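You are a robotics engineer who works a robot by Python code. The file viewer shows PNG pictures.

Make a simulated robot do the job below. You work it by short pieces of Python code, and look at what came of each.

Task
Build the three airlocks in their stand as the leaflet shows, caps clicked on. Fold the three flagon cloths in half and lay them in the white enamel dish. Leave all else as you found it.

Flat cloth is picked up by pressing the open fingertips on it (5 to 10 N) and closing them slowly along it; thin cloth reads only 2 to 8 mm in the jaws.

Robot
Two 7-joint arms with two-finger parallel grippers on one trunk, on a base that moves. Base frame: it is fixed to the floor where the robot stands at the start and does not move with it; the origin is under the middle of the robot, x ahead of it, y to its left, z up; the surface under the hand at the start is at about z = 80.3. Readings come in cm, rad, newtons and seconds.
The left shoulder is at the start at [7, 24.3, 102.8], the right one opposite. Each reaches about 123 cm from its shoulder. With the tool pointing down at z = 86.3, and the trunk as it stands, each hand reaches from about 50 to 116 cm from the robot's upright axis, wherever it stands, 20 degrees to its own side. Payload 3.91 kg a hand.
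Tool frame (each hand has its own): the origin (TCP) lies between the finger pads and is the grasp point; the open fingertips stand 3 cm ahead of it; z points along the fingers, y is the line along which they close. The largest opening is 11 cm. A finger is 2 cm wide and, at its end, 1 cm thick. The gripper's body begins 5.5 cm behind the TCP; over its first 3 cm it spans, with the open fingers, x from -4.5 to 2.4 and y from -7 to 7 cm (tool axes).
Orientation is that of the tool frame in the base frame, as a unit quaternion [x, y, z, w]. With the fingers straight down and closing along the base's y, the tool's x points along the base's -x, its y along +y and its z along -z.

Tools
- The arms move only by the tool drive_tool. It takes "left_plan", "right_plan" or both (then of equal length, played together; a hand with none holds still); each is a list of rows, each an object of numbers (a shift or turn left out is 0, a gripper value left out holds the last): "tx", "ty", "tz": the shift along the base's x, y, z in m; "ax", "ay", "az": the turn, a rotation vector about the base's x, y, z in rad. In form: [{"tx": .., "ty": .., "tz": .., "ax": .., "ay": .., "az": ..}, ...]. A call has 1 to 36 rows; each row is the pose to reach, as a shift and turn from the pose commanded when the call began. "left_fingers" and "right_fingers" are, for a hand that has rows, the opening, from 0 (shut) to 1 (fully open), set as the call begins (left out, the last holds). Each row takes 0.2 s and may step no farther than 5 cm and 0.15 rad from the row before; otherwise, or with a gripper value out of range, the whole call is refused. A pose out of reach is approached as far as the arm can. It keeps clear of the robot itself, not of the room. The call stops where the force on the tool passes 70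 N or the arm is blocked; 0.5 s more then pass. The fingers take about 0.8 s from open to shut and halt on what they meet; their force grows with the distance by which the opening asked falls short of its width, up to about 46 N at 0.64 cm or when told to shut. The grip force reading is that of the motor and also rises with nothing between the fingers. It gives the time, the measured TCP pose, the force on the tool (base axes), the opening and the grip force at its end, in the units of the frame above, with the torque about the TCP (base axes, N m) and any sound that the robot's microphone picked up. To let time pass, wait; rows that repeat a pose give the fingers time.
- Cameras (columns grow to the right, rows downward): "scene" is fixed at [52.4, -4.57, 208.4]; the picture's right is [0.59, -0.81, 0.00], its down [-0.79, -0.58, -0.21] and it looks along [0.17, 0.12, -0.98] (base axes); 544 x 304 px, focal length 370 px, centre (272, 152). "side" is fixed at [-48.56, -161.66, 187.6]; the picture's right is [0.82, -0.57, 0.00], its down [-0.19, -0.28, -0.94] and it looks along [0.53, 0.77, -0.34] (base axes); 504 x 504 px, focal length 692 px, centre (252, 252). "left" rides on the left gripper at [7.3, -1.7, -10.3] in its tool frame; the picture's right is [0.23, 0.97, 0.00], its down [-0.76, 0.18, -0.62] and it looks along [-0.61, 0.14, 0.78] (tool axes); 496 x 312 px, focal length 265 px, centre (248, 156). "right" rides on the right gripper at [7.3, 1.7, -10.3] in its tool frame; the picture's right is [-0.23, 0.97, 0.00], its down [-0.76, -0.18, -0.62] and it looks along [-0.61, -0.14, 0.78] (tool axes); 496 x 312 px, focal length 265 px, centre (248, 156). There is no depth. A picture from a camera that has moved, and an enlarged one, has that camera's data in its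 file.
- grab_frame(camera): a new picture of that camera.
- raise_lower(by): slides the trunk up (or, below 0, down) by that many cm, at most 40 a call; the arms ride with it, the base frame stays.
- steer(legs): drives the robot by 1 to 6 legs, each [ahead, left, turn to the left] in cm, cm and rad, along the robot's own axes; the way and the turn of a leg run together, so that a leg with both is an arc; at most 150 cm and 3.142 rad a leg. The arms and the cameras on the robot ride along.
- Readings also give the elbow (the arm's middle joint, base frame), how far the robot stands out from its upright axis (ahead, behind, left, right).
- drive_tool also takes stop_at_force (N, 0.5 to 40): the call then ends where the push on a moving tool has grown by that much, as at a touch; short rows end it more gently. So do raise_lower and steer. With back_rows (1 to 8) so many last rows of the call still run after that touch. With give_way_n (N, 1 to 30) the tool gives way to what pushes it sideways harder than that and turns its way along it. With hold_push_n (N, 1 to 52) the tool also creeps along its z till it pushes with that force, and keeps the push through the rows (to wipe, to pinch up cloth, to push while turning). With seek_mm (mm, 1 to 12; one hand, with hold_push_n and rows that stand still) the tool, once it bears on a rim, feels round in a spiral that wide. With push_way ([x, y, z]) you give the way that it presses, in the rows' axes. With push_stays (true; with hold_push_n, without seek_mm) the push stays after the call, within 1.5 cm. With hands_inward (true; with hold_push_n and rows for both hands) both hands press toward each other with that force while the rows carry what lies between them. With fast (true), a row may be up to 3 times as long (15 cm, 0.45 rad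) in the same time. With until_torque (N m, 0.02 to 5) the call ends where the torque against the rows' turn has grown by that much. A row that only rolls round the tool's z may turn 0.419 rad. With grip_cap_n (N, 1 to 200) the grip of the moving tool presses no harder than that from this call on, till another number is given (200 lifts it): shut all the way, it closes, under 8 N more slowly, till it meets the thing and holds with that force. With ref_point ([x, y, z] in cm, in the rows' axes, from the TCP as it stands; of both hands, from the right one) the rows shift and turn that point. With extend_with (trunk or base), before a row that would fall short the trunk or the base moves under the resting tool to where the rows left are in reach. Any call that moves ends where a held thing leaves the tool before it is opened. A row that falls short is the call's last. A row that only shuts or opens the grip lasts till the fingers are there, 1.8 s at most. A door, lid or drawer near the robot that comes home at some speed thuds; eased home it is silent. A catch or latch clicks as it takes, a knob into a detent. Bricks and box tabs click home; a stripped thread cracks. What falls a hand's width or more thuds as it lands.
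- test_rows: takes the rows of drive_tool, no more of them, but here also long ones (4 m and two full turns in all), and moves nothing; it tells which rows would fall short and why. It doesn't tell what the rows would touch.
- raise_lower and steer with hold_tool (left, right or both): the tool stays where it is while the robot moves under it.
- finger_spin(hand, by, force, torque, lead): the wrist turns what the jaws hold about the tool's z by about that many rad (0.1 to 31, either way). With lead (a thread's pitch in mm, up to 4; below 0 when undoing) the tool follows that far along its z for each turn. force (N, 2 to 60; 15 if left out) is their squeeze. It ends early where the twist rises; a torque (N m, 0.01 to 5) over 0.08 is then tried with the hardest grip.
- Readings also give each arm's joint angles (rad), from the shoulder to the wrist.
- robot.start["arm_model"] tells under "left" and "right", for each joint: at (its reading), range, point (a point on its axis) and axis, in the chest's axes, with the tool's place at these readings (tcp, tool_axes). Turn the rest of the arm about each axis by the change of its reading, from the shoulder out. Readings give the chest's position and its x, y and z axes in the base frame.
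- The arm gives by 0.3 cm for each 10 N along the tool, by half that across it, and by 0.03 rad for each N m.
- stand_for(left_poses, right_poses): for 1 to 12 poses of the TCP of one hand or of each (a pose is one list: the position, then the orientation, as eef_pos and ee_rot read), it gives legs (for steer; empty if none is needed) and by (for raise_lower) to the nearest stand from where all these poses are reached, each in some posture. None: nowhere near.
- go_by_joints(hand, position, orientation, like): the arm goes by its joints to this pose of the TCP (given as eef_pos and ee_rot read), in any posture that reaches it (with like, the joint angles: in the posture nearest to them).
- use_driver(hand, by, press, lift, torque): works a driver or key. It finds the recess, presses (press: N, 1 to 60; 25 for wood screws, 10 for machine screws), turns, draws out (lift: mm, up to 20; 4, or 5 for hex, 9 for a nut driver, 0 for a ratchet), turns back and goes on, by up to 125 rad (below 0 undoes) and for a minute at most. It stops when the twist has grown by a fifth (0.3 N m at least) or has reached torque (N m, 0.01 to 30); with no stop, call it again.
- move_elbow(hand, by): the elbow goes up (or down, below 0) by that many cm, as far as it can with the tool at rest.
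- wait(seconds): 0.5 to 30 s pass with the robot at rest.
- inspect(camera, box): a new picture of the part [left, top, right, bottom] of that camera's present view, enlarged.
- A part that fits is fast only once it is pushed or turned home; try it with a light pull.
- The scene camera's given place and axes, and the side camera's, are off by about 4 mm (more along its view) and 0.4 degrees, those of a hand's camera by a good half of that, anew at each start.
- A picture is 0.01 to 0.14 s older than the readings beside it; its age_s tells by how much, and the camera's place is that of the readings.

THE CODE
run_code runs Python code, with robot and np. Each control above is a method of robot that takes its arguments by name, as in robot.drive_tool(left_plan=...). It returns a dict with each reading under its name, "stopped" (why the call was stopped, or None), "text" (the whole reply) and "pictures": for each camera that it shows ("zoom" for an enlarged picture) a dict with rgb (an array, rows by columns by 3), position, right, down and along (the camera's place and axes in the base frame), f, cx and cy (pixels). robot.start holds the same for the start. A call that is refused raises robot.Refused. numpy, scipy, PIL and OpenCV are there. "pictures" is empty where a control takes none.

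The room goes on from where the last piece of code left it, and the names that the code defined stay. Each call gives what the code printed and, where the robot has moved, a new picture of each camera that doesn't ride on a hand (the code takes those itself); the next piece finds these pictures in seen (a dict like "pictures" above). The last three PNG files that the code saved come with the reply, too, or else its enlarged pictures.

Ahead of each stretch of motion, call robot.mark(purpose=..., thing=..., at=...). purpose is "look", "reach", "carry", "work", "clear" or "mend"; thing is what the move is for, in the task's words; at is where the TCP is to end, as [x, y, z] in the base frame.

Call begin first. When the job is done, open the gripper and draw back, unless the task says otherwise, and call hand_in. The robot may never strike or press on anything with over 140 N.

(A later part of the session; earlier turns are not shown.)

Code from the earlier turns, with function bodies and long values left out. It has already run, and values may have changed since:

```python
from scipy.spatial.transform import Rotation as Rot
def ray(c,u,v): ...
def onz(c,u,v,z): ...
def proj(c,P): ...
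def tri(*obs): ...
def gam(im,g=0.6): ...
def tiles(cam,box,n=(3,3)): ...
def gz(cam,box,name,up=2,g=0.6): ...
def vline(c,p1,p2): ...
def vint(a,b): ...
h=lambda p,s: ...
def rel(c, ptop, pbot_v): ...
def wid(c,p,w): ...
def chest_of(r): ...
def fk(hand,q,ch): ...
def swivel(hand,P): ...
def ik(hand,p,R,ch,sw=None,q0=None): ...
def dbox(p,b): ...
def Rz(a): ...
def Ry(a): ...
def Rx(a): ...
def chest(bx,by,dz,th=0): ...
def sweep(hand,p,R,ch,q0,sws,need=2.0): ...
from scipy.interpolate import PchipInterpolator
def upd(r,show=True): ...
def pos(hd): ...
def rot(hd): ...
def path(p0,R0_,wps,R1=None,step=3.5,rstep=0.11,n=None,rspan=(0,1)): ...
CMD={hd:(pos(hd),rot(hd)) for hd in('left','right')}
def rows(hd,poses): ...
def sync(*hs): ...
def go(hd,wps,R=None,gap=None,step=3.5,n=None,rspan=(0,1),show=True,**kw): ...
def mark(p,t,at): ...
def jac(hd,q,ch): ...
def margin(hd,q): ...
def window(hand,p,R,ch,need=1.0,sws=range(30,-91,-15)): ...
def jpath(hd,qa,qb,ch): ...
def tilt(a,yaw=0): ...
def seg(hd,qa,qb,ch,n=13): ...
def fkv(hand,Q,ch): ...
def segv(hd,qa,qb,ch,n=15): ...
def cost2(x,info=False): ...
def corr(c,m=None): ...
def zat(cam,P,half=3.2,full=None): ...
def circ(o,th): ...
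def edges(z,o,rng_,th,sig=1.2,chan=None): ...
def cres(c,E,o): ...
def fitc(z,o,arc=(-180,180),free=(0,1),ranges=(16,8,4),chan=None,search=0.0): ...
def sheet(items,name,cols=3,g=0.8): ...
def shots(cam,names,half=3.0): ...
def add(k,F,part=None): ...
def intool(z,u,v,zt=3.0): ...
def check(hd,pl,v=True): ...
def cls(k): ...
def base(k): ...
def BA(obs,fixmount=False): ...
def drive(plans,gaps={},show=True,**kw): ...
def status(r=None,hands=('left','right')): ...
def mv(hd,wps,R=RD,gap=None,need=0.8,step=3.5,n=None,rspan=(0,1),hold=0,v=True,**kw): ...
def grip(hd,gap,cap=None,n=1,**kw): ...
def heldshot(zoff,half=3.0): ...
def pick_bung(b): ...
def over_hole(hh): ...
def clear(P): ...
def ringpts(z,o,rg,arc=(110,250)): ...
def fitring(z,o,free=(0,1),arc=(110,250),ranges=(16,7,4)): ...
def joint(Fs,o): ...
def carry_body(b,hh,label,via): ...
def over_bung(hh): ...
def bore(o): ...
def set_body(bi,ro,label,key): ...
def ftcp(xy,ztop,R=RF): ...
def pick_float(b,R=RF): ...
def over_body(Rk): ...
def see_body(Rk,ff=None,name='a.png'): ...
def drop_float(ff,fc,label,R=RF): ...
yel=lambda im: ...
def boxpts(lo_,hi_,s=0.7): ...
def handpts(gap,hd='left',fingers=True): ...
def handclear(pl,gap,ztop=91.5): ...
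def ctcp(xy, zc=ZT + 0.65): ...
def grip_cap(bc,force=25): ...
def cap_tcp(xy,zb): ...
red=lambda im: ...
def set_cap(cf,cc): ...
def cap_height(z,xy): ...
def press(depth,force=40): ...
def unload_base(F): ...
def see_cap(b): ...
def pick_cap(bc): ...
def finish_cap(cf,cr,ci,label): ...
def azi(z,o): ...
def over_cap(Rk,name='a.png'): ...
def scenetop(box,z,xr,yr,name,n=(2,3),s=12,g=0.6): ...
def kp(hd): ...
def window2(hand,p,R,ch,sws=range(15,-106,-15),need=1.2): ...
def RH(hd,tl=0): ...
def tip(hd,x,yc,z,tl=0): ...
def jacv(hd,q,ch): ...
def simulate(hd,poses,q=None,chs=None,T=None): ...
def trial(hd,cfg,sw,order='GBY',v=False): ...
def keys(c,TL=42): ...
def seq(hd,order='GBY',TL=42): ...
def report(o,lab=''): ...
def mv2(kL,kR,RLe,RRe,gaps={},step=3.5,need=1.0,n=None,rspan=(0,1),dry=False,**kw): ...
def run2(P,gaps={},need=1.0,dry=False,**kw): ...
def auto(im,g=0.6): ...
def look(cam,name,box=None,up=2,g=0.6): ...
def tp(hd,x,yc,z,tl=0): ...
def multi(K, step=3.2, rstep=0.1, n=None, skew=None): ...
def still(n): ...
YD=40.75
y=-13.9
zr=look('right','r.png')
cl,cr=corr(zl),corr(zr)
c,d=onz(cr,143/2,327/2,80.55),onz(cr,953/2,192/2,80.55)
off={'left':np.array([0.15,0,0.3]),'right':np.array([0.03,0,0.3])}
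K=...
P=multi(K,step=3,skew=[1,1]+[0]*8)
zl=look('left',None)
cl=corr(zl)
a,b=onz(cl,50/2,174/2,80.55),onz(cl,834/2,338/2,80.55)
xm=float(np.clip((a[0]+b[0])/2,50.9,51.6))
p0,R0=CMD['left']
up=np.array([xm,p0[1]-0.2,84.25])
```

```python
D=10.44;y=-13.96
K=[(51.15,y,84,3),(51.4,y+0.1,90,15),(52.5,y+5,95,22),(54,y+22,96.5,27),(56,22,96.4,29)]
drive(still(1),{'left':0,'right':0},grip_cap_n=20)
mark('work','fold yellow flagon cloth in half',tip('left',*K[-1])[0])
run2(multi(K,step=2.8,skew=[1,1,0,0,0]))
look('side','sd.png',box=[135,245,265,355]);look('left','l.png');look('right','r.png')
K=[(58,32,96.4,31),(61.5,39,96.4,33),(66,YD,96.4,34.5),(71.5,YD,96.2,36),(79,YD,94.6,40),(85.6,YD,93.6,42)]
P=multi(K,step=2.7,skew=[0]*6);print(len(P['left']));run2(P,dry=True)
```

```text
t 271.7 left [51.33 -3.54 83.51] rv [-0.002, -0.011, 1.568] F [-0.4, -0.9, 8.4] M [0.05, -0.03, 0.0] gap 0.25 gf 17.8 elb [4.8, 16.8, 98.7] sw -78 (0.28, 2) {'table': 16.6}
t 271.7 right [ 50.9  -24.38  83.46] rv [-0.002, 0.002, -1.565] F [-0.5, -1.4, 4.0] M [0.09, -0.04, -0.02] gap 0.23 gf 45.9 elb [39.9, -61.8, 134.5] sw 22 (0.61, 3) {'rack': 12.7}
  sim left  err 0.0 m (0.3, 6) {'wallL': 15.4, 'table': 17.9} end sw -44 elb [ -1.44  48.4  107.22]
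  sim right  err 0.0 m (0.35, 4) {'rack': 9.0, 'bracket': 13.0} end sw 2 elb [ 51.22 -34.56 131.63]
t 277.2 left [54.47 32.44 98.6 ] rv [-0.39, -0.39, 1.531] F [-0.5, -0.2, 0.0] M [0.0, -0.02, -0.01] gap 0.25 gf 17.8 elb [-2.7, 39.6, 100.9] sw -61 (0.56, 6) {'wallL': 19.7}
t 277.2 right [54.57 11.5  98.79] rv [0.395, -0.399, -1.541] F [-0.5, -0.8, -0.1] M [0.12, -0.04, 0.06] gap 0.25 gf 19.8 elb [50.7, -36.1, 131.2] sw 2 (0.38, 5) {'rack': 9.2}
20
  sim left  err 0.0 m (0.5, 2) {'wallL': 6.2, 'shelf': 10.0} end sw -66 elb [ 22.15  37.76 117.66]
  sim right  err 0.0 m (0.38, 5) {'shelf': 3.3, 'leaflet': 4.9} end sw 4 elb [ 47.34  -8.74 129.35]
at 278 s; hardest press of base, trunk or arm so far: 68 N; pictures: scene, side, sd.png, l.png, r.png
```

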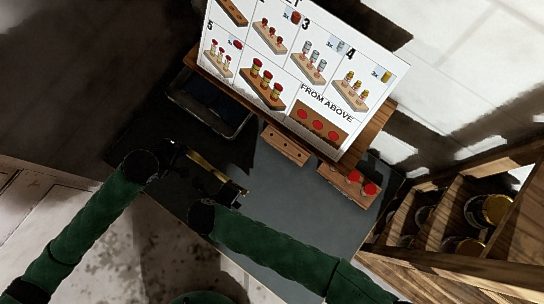

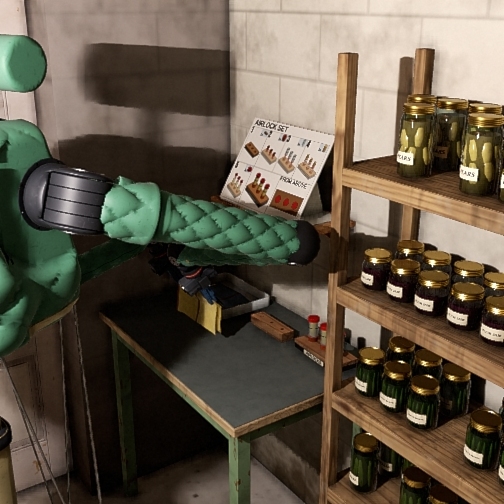

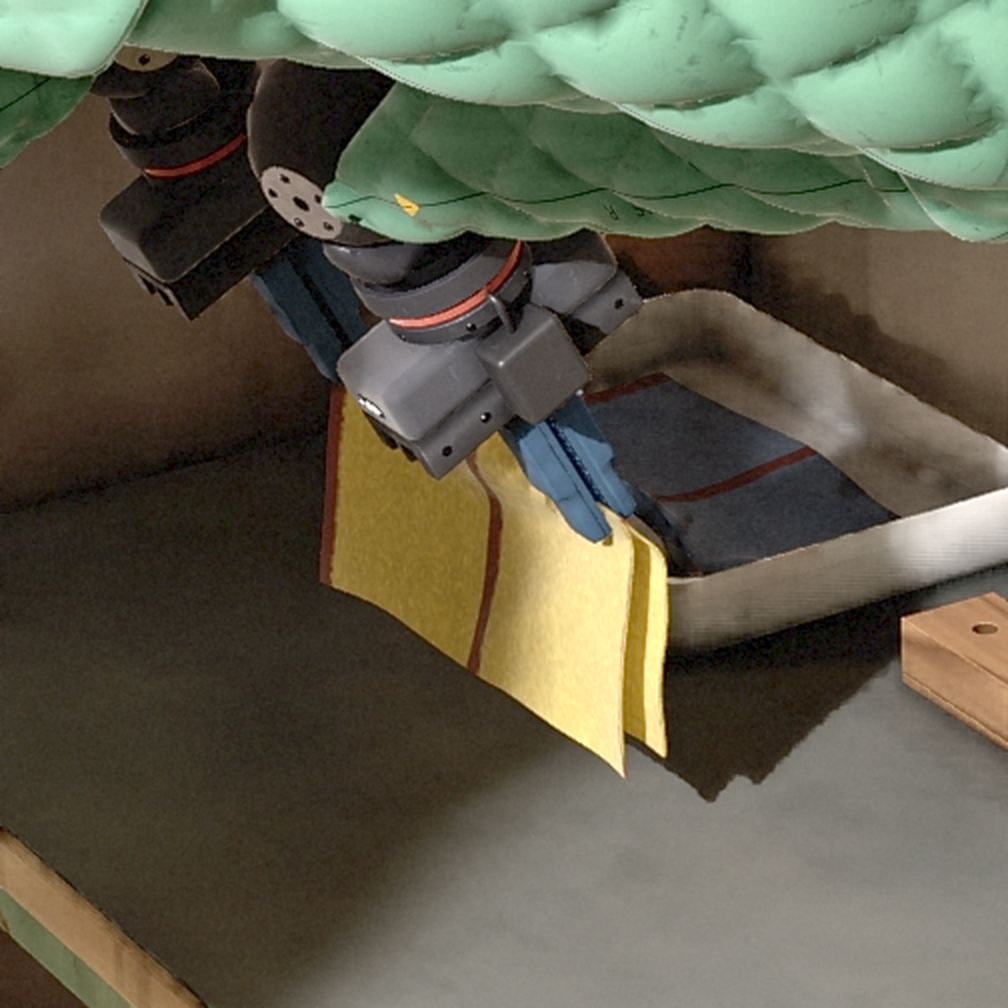

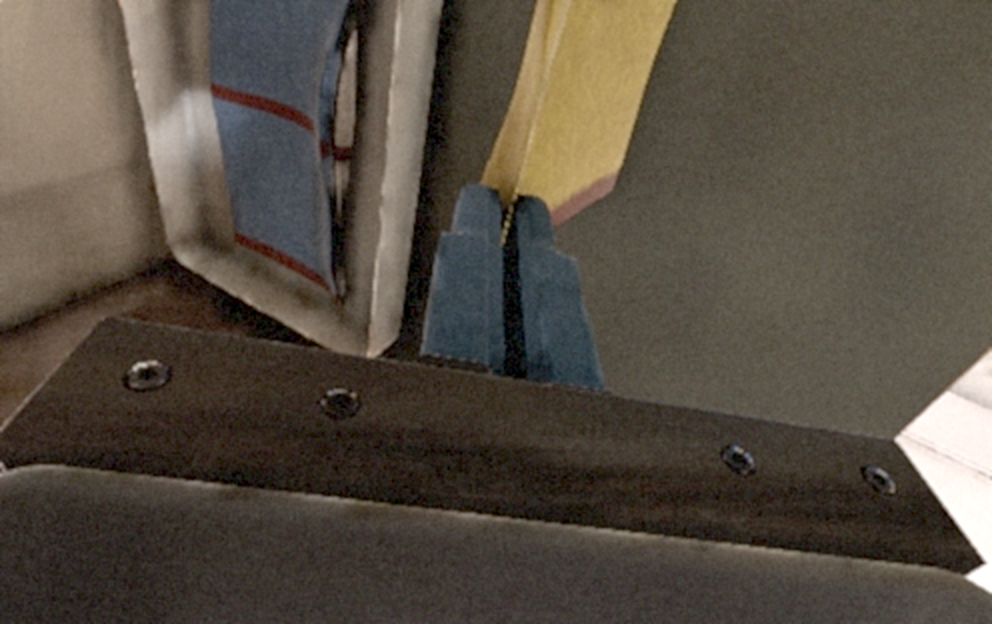

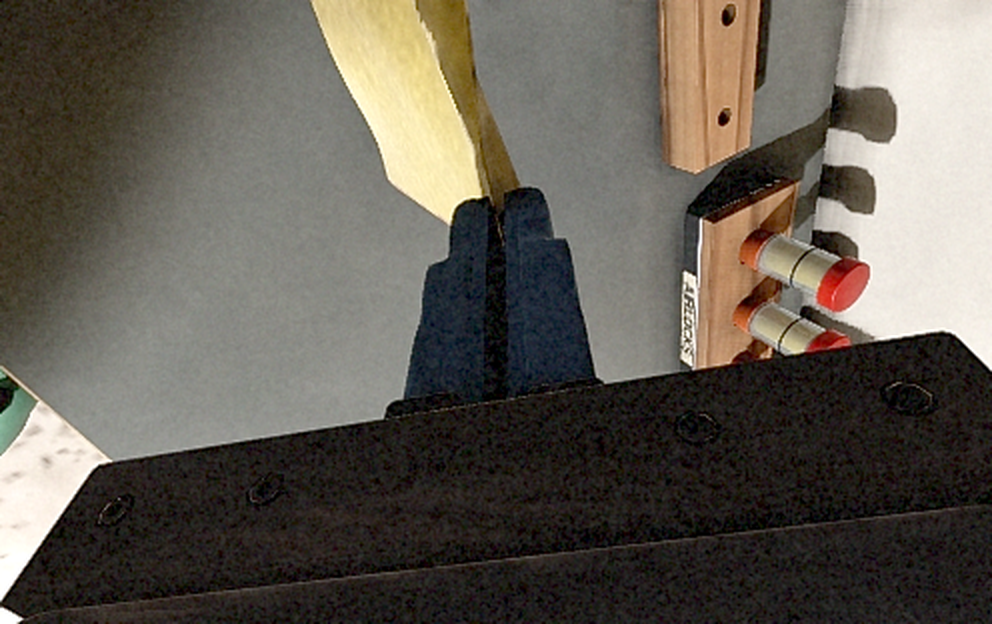

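```python
D=10.58
K2=[(85.1,YD,92.2,42),(82.0,YD,89.6,42),(78.2,YD,86.0,42),(75.0,YD,83.3,42)]
mark('carry','yellow flagon cloth to the white enamel dish',tip('left',*K2[-1])[0])
run2(multi(K,step=2.7,skew=[0]*6))
look('side','sd.png',box=[170,245,290,345]);look('left','l.png');look('right','r.png')
run2(multi(K2,step=1.7,skew=[0]*4),dry=True);
```

```text
sim left  err 0.0 m (0.5, 2) {'wallL': 6.0, 'shelf': 10.1} end sw -66 elb [ 22.19  37.8  117.73]
  sim right  err 0.0 m (0.38, 5) {'shelf': 3.2, 'leaflet': 4.9} end sw 4 elb [ 47.42  -8.92 129.37]
t 282.5 left [83.62 51.34 95.82] rv [-0.573, -0.575, 1.494] F [-0.6, -2.5, -0.2] M [-0.05, -0.03, -0.04] gap 0.25 gf 17.7 elb [21.6, 37.9, 117.6] sw -67 (0.51, 2) {'wallL': 4.9}
t 282.5 right [83.52 30.21 95.74] rv [0.576, -0.57, -1.485] F [-0.3, 1.9, -0.4] M [0.09, -0.03, 0.08] gap 0.25 gf 19.3 elb [48.2, -11.9, 129.6] sw 3 (0.36, 5) {'shelf': 3.2}
  sim left  err 0.0 m (0.5, 2) {'wallL': 6.0, 'shelf': 10.7} end sw -64 elb [ 11.19  39.2  107.07]
  sim right  err 0.0 m (0.3, 5) {'shelf': 4.0, 'leaflet': 5.7} end sw 8 elb [ 46.63  -9.93 125.32]
at 284 s; hardest press of base, trunk or arm so far: 68 N; pictures: scene, side, sd.png, l.png, r.png
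```

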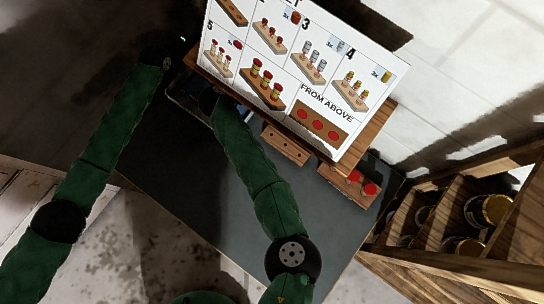

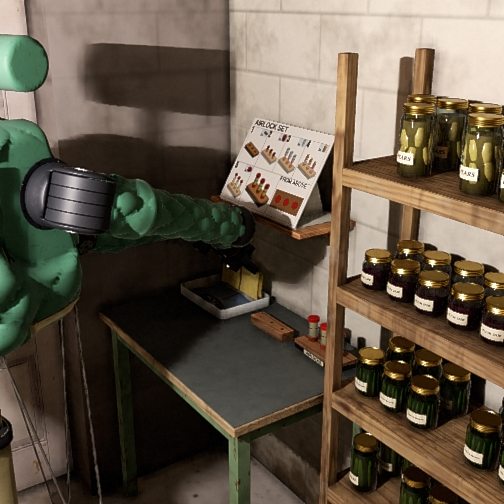

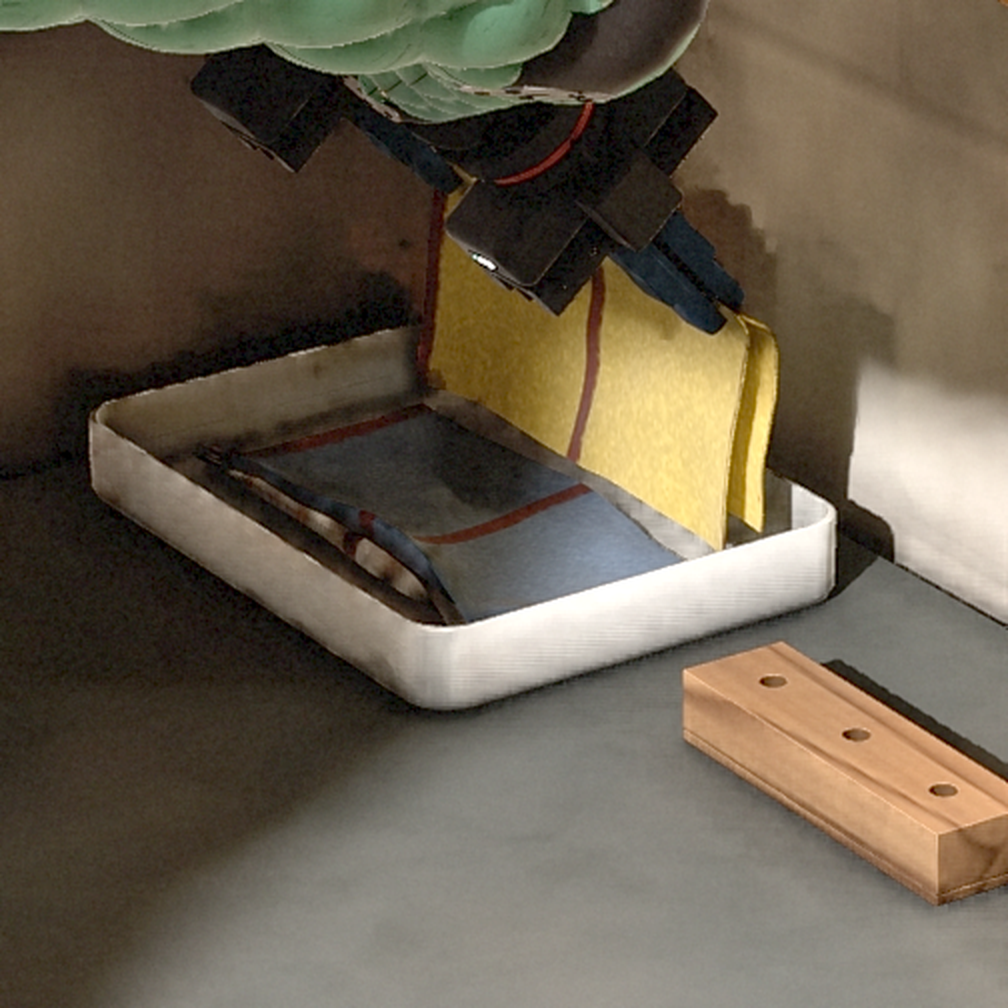

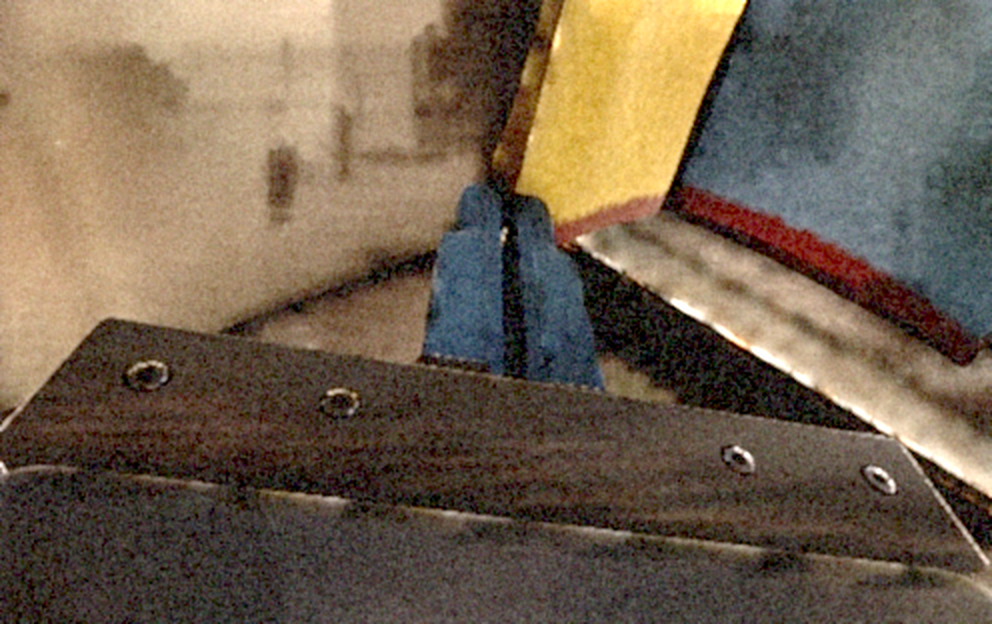

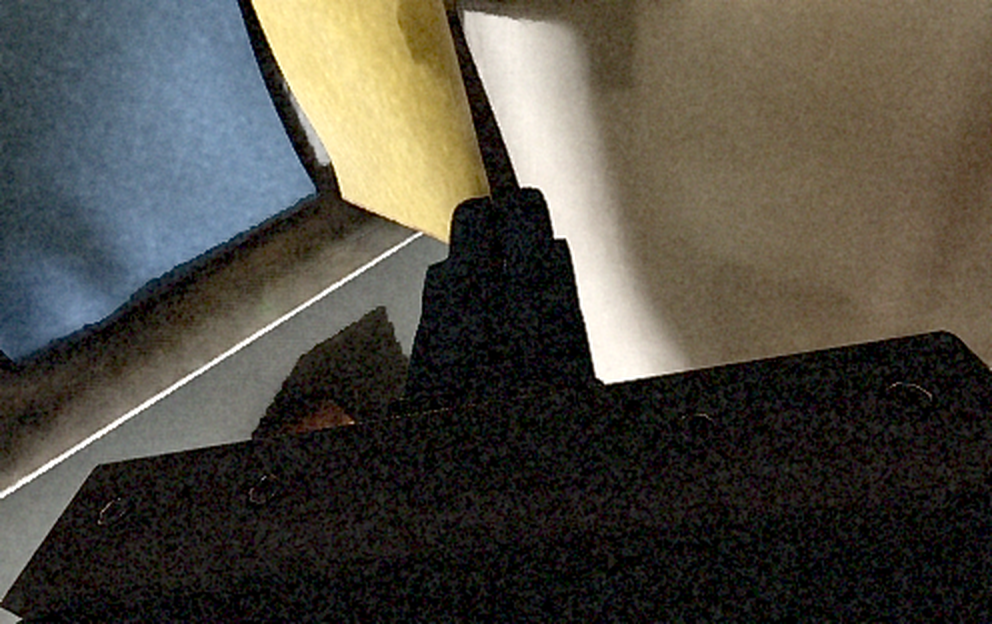

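```python
run2(multi(K2,step=1.7,skew=[0]*4))
look('side','sd.png',box=[160,245,280,345]);look('left','l.png');look('right','r.png')
```

```text
sim left  err 0.0 m (0.5, 2) {'wallL': 6.0, 'shelf': 10.7} end sw -64 elb [ 11.19  39.2  107.07]
  sim right  err 0.0 m (0.3, 5) {'shelf': 4.0, 'leaflet': 5.7} end sw 8 elb [ 46.63  -9.93 125.32]
t 286.4 left [72.9  51.39 85.45] rv [-0.584, -0.571, 1.497] F [0.0, -2.3, -0.3] M [-0.03, 0.02, -0.03] gap 0.25 gf 17.8 elb [11.0, 39.3, 107.9] sw -64 (0.61, 2) {'wallL': 4.7}
t 286.4 right [72.99 30.25 85.58] rv [0.572, -0.57, -1.496] F [-0.2, 1.5, 0.0] M [0.09, 0.01, 0.08] gap 0.25 gf 19.1 elb [46.3, -12.2, 124.9] sw 6 (0.25, 5) {'shelf': 14.7}
at 286 s; hardest press of base, trunk or arm so far: 68 N; pictures: scene, side, sd.png, l.png, r.png
```

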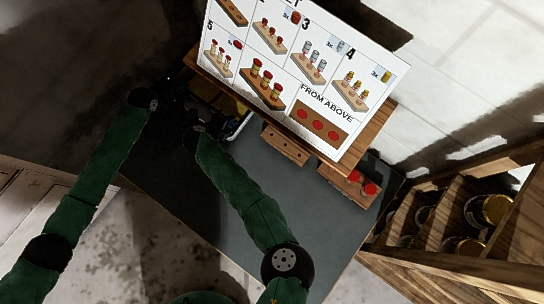

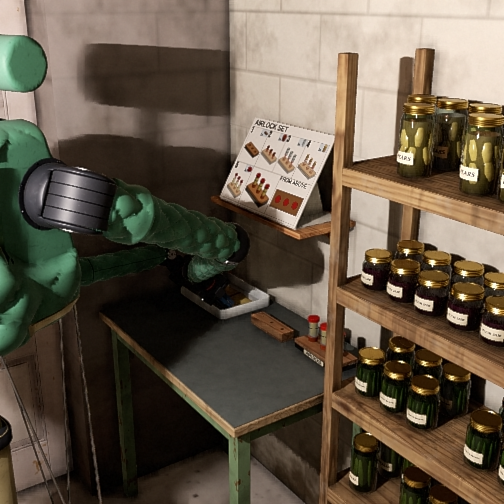

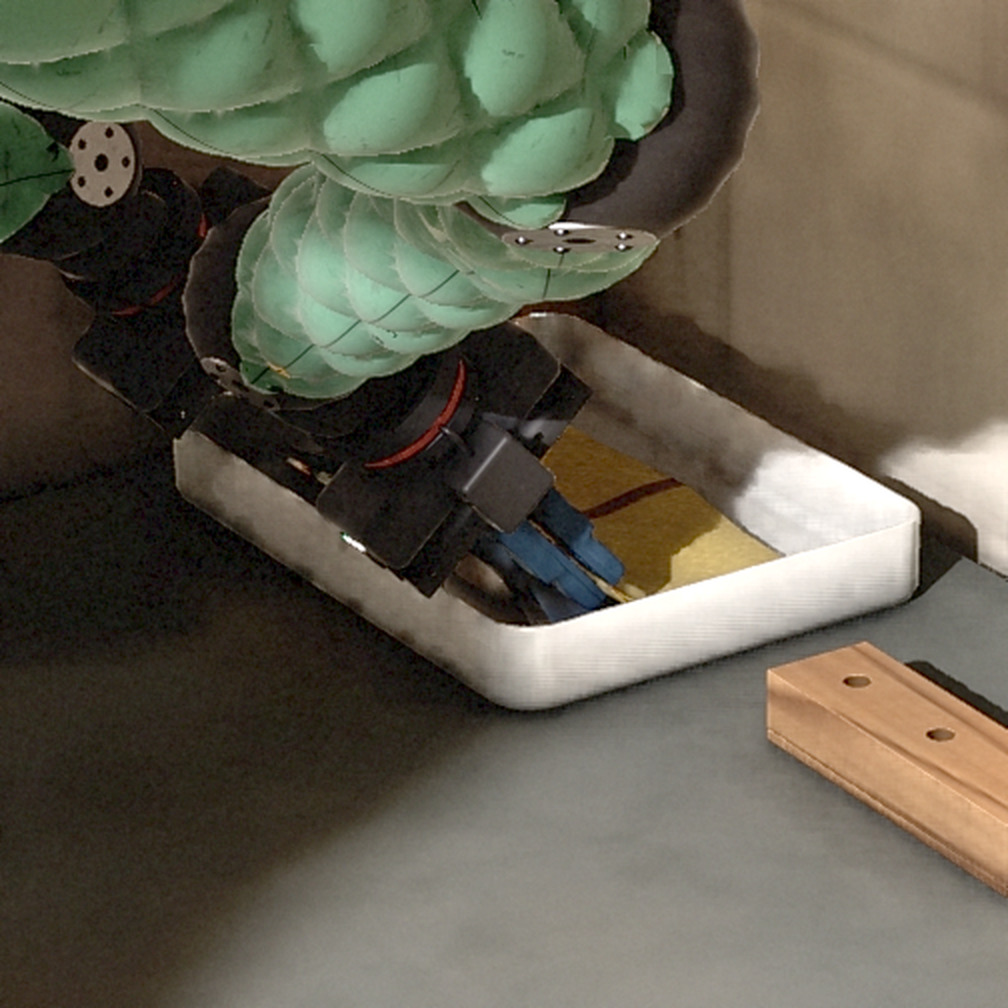

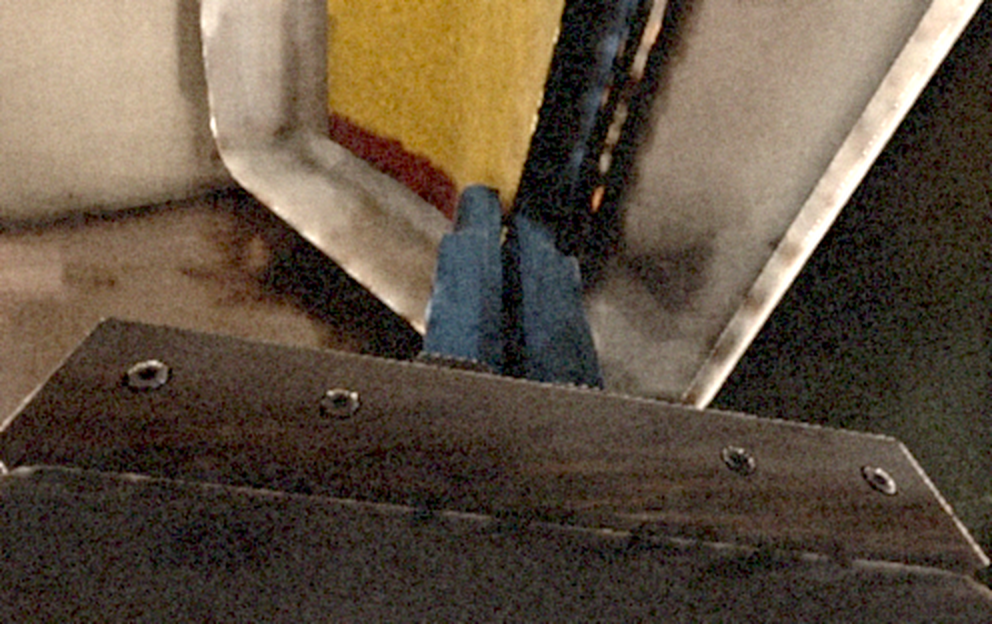

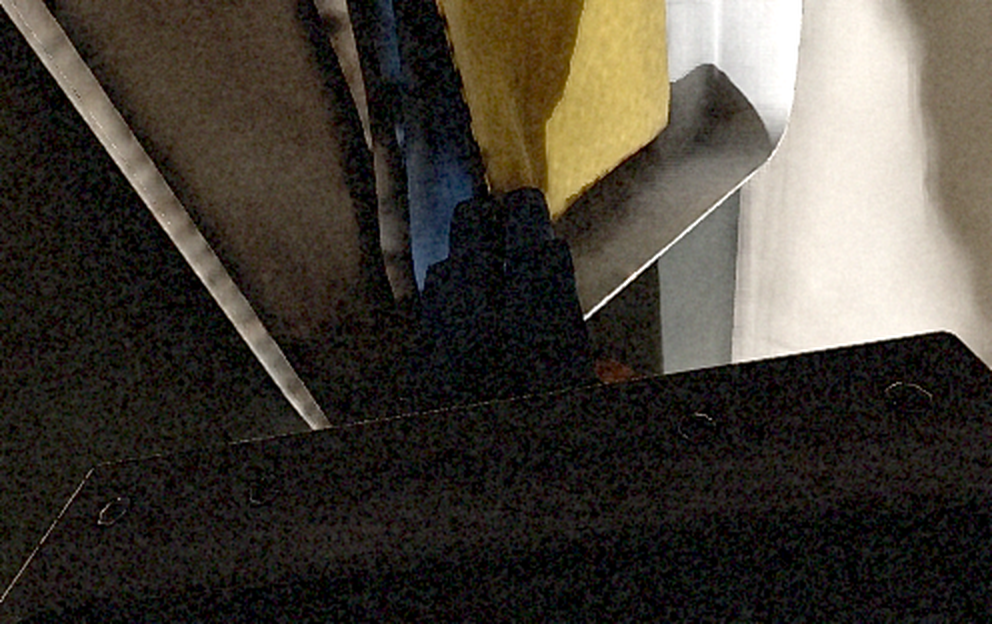

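```python
KC=[(73.1,YD,85.2,42),(69.4,YD,90.5,36)]
mark('clear','yellow flagon cloth',tip('left',*KC[-1])[0])
drive(still(2),{'left':2.2,'right':2.2})
run2(multi(KC,step=2,skew=[0]*2))
zs=look('side','sd.png',box=[180,255,280,339]);zl=look('left','l.png');zr=look('right','r.png')
```

```text
t 287.9 left [72.98 51.28 85.58] rv [-0.577, -0.57, 1.495] F [-0.8, -0.2, 0.3] M [0.02, -0.04, 0.01] gap 2.16 gf 0.1 elb [11.0, 39.2, 107.9] sw -64 (0.61, 2) {'wallL': 5.0}
t 287.9 right [73.04 30.08 85.6 ] rv [0.571, -0.573, -1.503] F [-0.7, -0.6, -0.2] M [0.06, -0.08, 0.05] gap 2.16 gf 0.0 elb [46.4, -12.3, 124.9] sw 6 (0.25, 5) {'shelf': 14.7}
  sim left  err 0.0 m (0.61, 2) {'wallL': 6.0, 'table': 16.1} end sw -61 elb [  6.39  42.43 105.89]
  sim right  err 0.0 m (0.31, 5) {'shelf': 13.3, 'leaflet': 14.8} end sw 7 elb [ 49.55 -13.59 130.07]
t 289.6 left [67.57 51.34 92.94] rv [-0.498, -0.5, 1.517] F [-0.3, 0.0, 0.1] M [0.0, -0.02, -0.02] gap 2.16 gf 0.0 elb [5.9, 42.6, 106.4] sw -61 (0.7, 2) {'wallL': 4.9}
t 289.6 right [67.57 30.15 92.97] rv [0.502, -0.5, -1.506] F [-0.6, -0.9, -0.1] M [0.1, -0.07, 0.07] gap 2.16 gf 0.1 elb [49.2, -16.2, 128.8] sw 4 (0.35, 5) {'shelf': 13.8}
at 290 s; hardest press of base, trunk or arm so far: 68 N; pictures: scene, side, sd.png, l.png, r.png
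```

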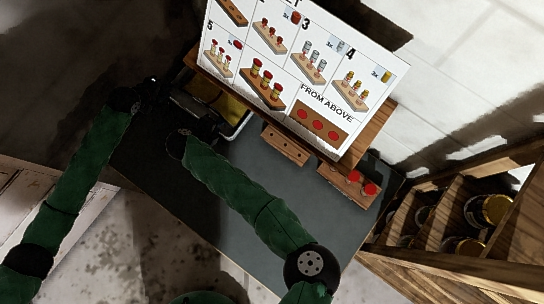

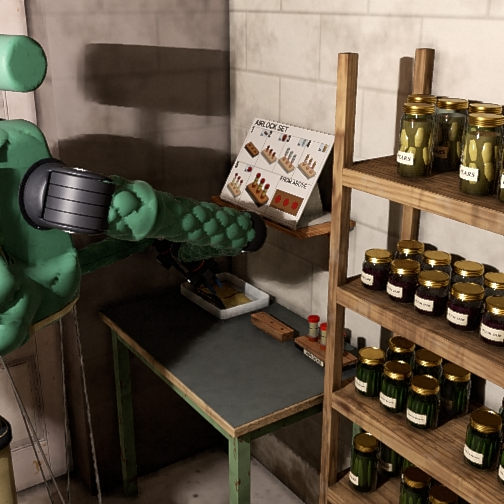

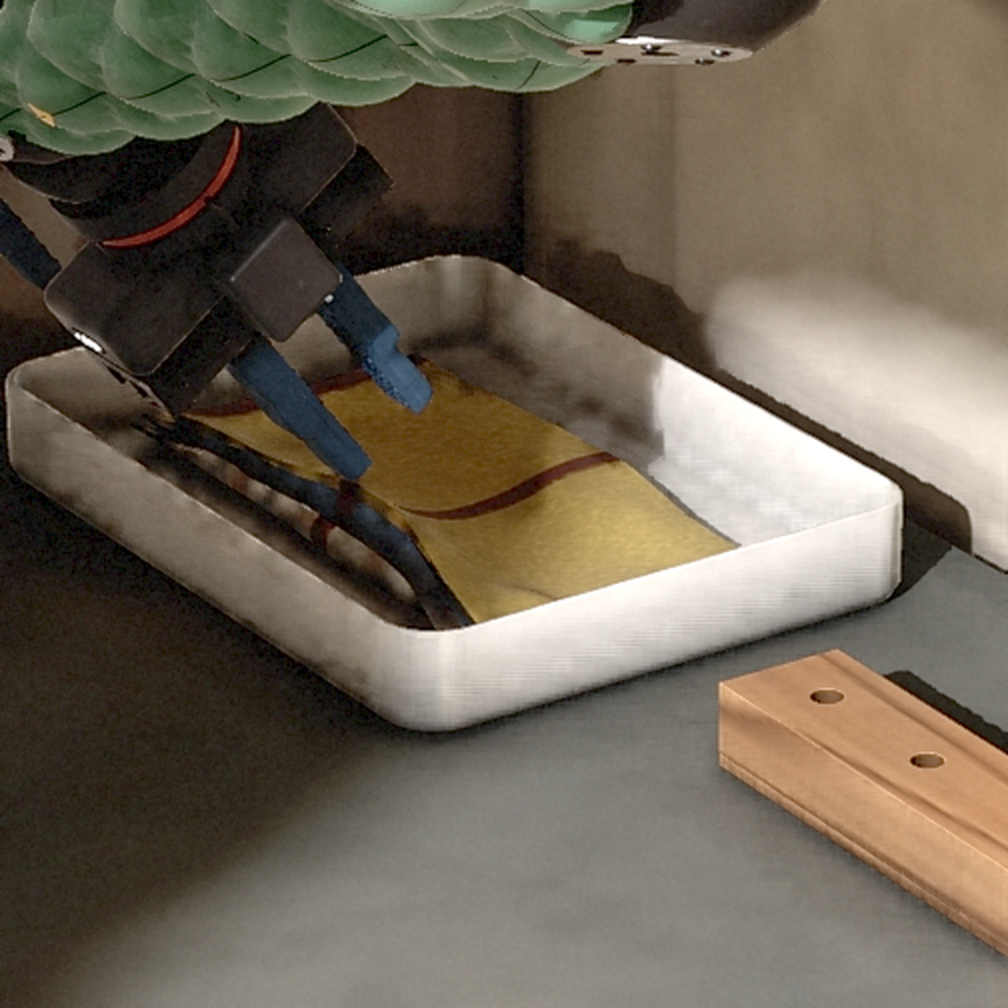

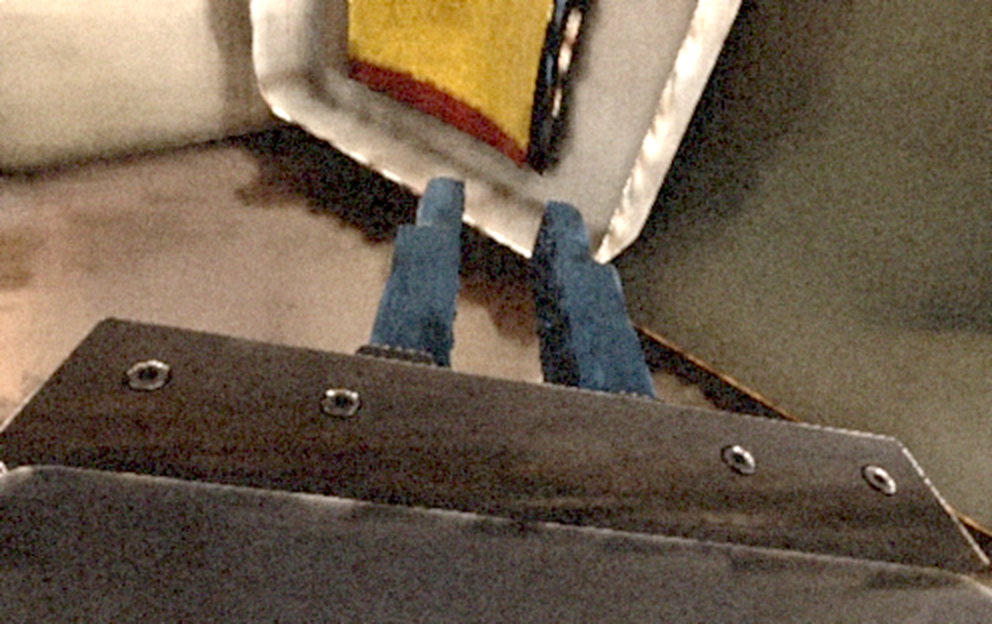

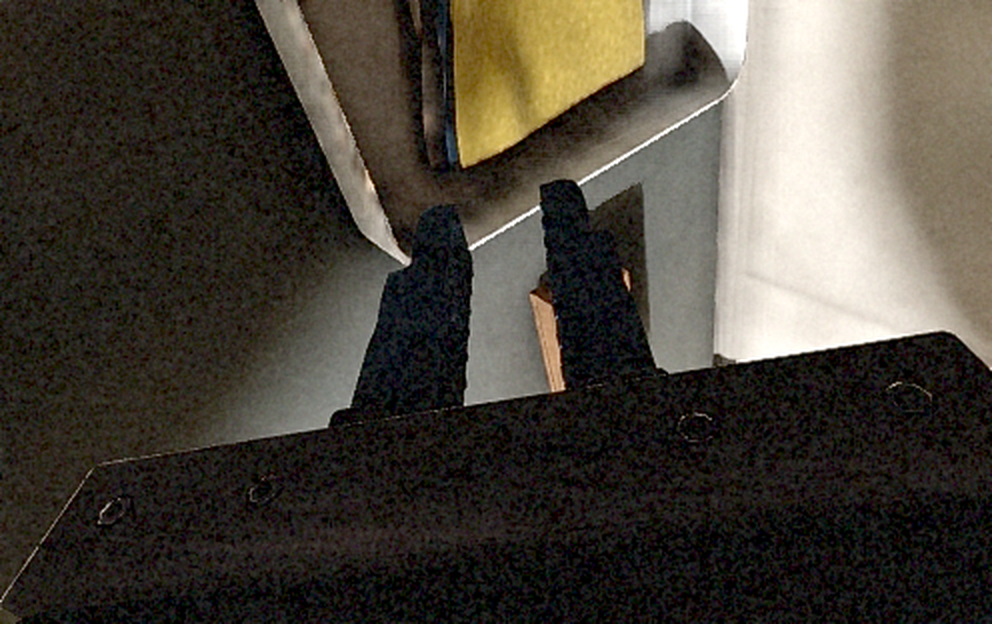

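```python
print(zs['rgb'].shape)
s=1008/zs['rgb'].shape[1];cs=corr(zs)
def ony(c,u,v,yy):
    o,d=ray(c,u,v);return o+d*(yy-o[1])/d[1]
for n,(u,v) in dict(yfold=(352,482),blue=(345,500),grey=(320,524),ymid=(450,513),y2=(520,492),yhem=(612,456),ynear=(400,508)).items():
    print(n,[np.round(ony(cs,u/s,v/s,yy),1) for yy in(40.8,41.4)])
zc=look('scene','sc.png',box=[160,60,260,150],g=0.5)
look('side','sd2.png',box=[190,285,250,325],g=0.45)
look('left','l.png',box=[150,0,330,110],g=0.6)
```

```text
(504, 504, 3)
yfold [array([74.1, 40.8, 84.7]), array([74.5, 41.4, 84.4])]
blue [array([73.8, 40.8, 84. ]), array([74.1, 41.4, 83.7])]
grey [array([72.7, 40.8, 83.3]), array([73.1, 41.4, 83. ])]
ymid [array([78.3, 40.8, 82.4]), array([78.7, 41.4, 82. ])]
y2 [array([81.5, 40.8, 82.4]), array([81.8, 41.4, 82.1])]
yhem [array([85.6, 40.8, 82.9]), array([86. , 41.4, 82.6])]
ynear [array([76.2, 40.8, 83.1]), array([76.5, 41.4, 82.8])]
at 290 s; hardest press of base, trunk or arm so far: 68 N; pictures: sc.png, sd2.png, l.png
```

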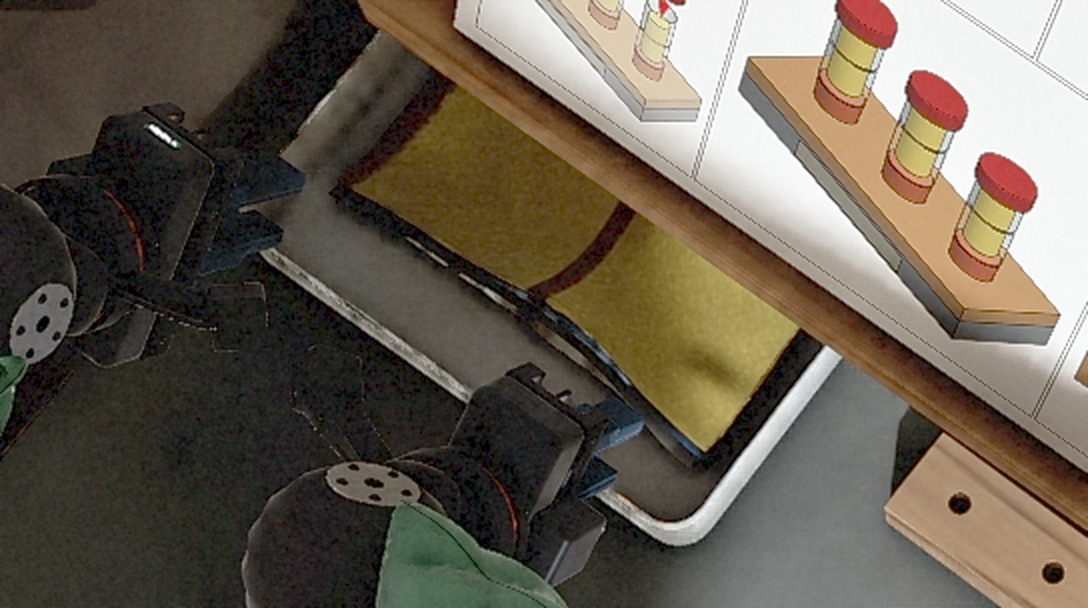

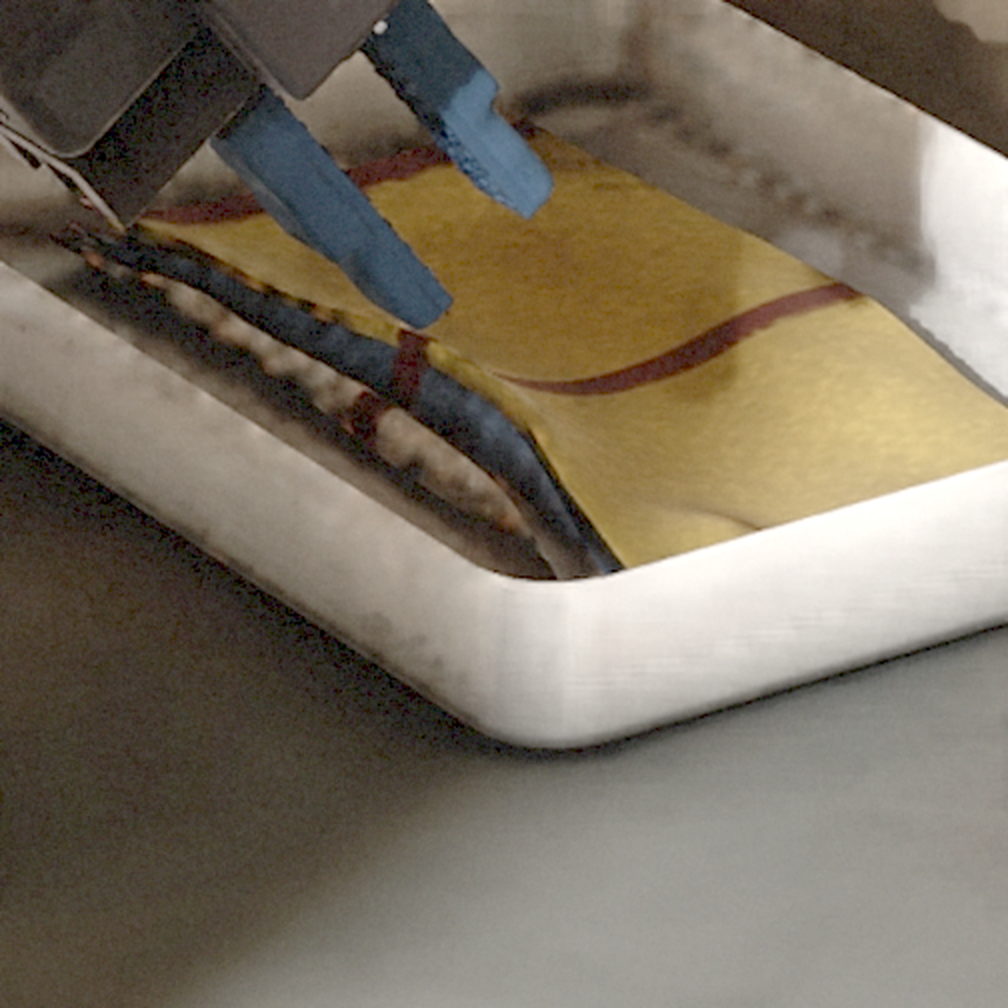

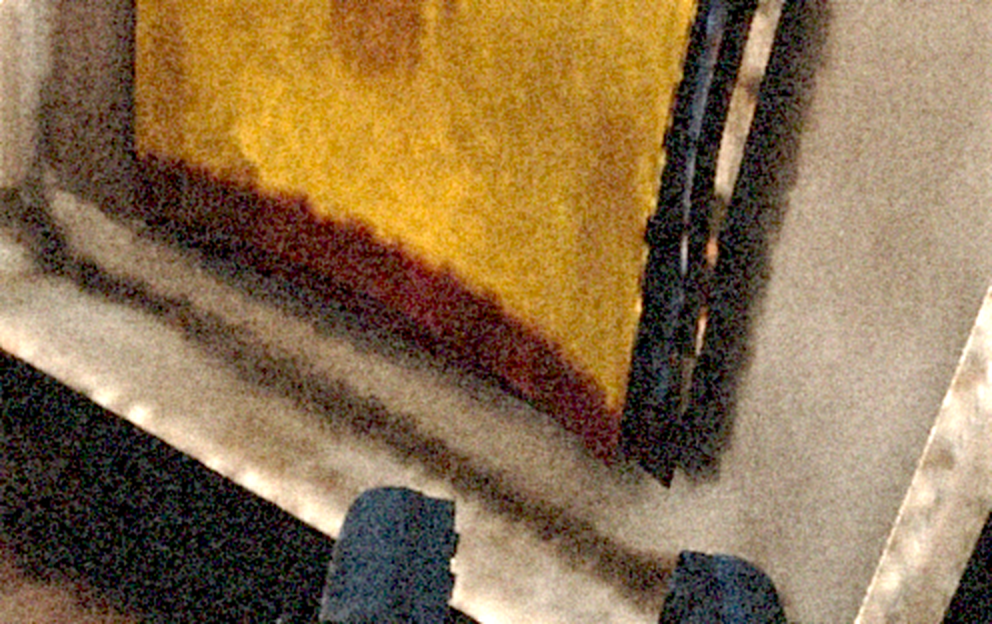

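```python
def tipy(hd,x,yy,z,tl):
    R=RH(hd,tl);return np.array([x,yy,z])-3*R[:,2],R
def multi2(KK,step=2.6,rstep=0.08,n=None):
    W={hd:[CMD[hd]]+[tipy(hd,*k) for k in KK[hd]] for hd in KK};ds={}
    for hd in W:
        sg=[max(np.linalg.norm(b[0]-a[0])/step,Rot.from_matrix(b[1]@a[1].T).magnitude()/rstep,1e-3) for a,b in zip(W[hd][:-1],W[hd][1:])];ds[hd]=np.r_[0,np.cumsum(sg)]
    m=n or max(2,int(np.ceil(max(d[-1] for d in ds.values())*1.25)));t=np.arange(1,m+1)/m;P={}
    for hd in W:
        d=ds[hd];s=(0.5*t+0.5*(0.5-0.5*np.cos(np.pi*t)))*d[-1];R0_=W[hd][0][1]
        X=np.c_[[w[0]+3*w[1][:,2] for w in W[hd]],[Rot.from_matrix(w[1]@R0_.T).as_rotvec() for w in W[hd]]]
        V=PchipInterpolator(d,X)(s);Rs=[Rot.from_rotvec(v[3:]).as_matrix()@R0_ for v in V];P[hd]=[(v[:3]-3*R[:,2],R) for v,R in zip(V,Rs)]
    return P
KK={'left':[(72,46,90.5,28),(75.2,40.3,88,19),(75.4,39.6,85.6,16)],'right':[(63,20,94,30),(55,4,98,20)]}
P=multi2(KK);print(len(P['left']),[round(a[0][1]-b[0][1],1) for a,b in zip(P['left'],P['right'])])
run2(P,dry=True)
o=simulate('left',P['left']+[tipy('left',74.4,39.6,81.8,16)]);print(report(o,'left'))
```

```text
15 [np.float64(21.6), np.float64(22.1), np.float64(22.7), np.float64(23.5), np.float64(24.4), np.float64(25.4), np.float64(26.4), np.float64(27.4), np.float64(28.4), np.float64(29.5), np.float64(30.8), np.float64(32.2), np.float64(33.5), np.float64(34.6), np.float64(35.6)]
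  sim left  err 0.0 m (0.48, 2) {'shelf': 6.6, 'wallL': 6.6} end sw -63 elb [ 19.14  34.78 111.99]
  sim right  err 0.0 m (0.38, 5) {'rack': 8.4, 'bracket': 10.8} end sw 4 elb [ 50.48 -42.42 134.62]
left err 0.0 m (0.47, 2) {'shelf': 6.6, 'wallL': 6.6} end sw -63 elb [ 18.55  34.25 111.13]
at 290 s; hardest press of base, trunk or arm so far: 68 N; pictures: scene, side
```

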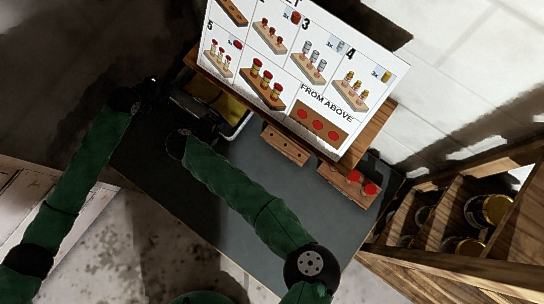

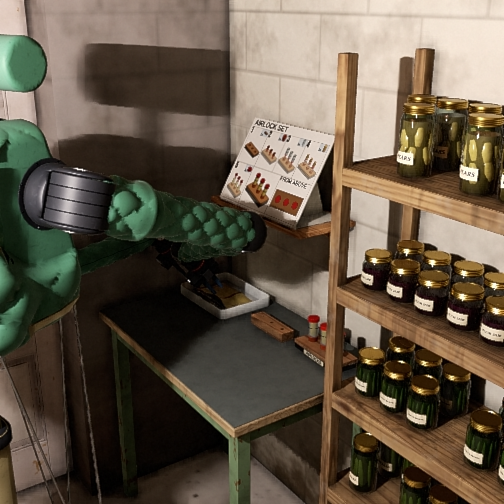

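```python
mark('reach','fold edge of the flagon cloths, to pat it flat',P['left'][-1][0])
run2(P,{'left':0.0,'right':8})
look('side','sd2.png',box=[190,275,250,335],g=0.45);look('left','l.png');look('right','r.png')
```

```text
sim left  err 0.0 m (0.48, 2) {'shelf': 6.6, 'wallL': 6.6} end sw -63 elb [ 19.14  34.78 111.99]
  sim right  err 0.0 m (0.38, 5) {'rack': 8.4, 'bracket': 10.8} end sw 4 elb [ 50.48 -42.42 134.62]
t 293.7 left [74.64 39.43 88.51] rv [-0.216, -0.218, 1.558] F [-0.4, -0.1, 0.3] M [0.01, -0.03, -0.01] gap 0.0 gf 36.1 elb [18.7, 34.6, 112.2] sw -64 (0.48, 2) {'shelf': 7.9}
t 293.7 right [ 54.01   4.   100.85] rv [0.272, -0.272, -1.552] F [-0.5, -0.3, 0.1] M [0.05, -0.07, 0.0] gap 7.99 gf 0.0 elb [49.9, -43.9, 134.7] sw 4 (0.52, 4) {'rack': 9.8}
at 294 s; hardest press of base, trunk or arm so far: 68 N; pictures: scene, side, sd2.png, l.png, r.png
```

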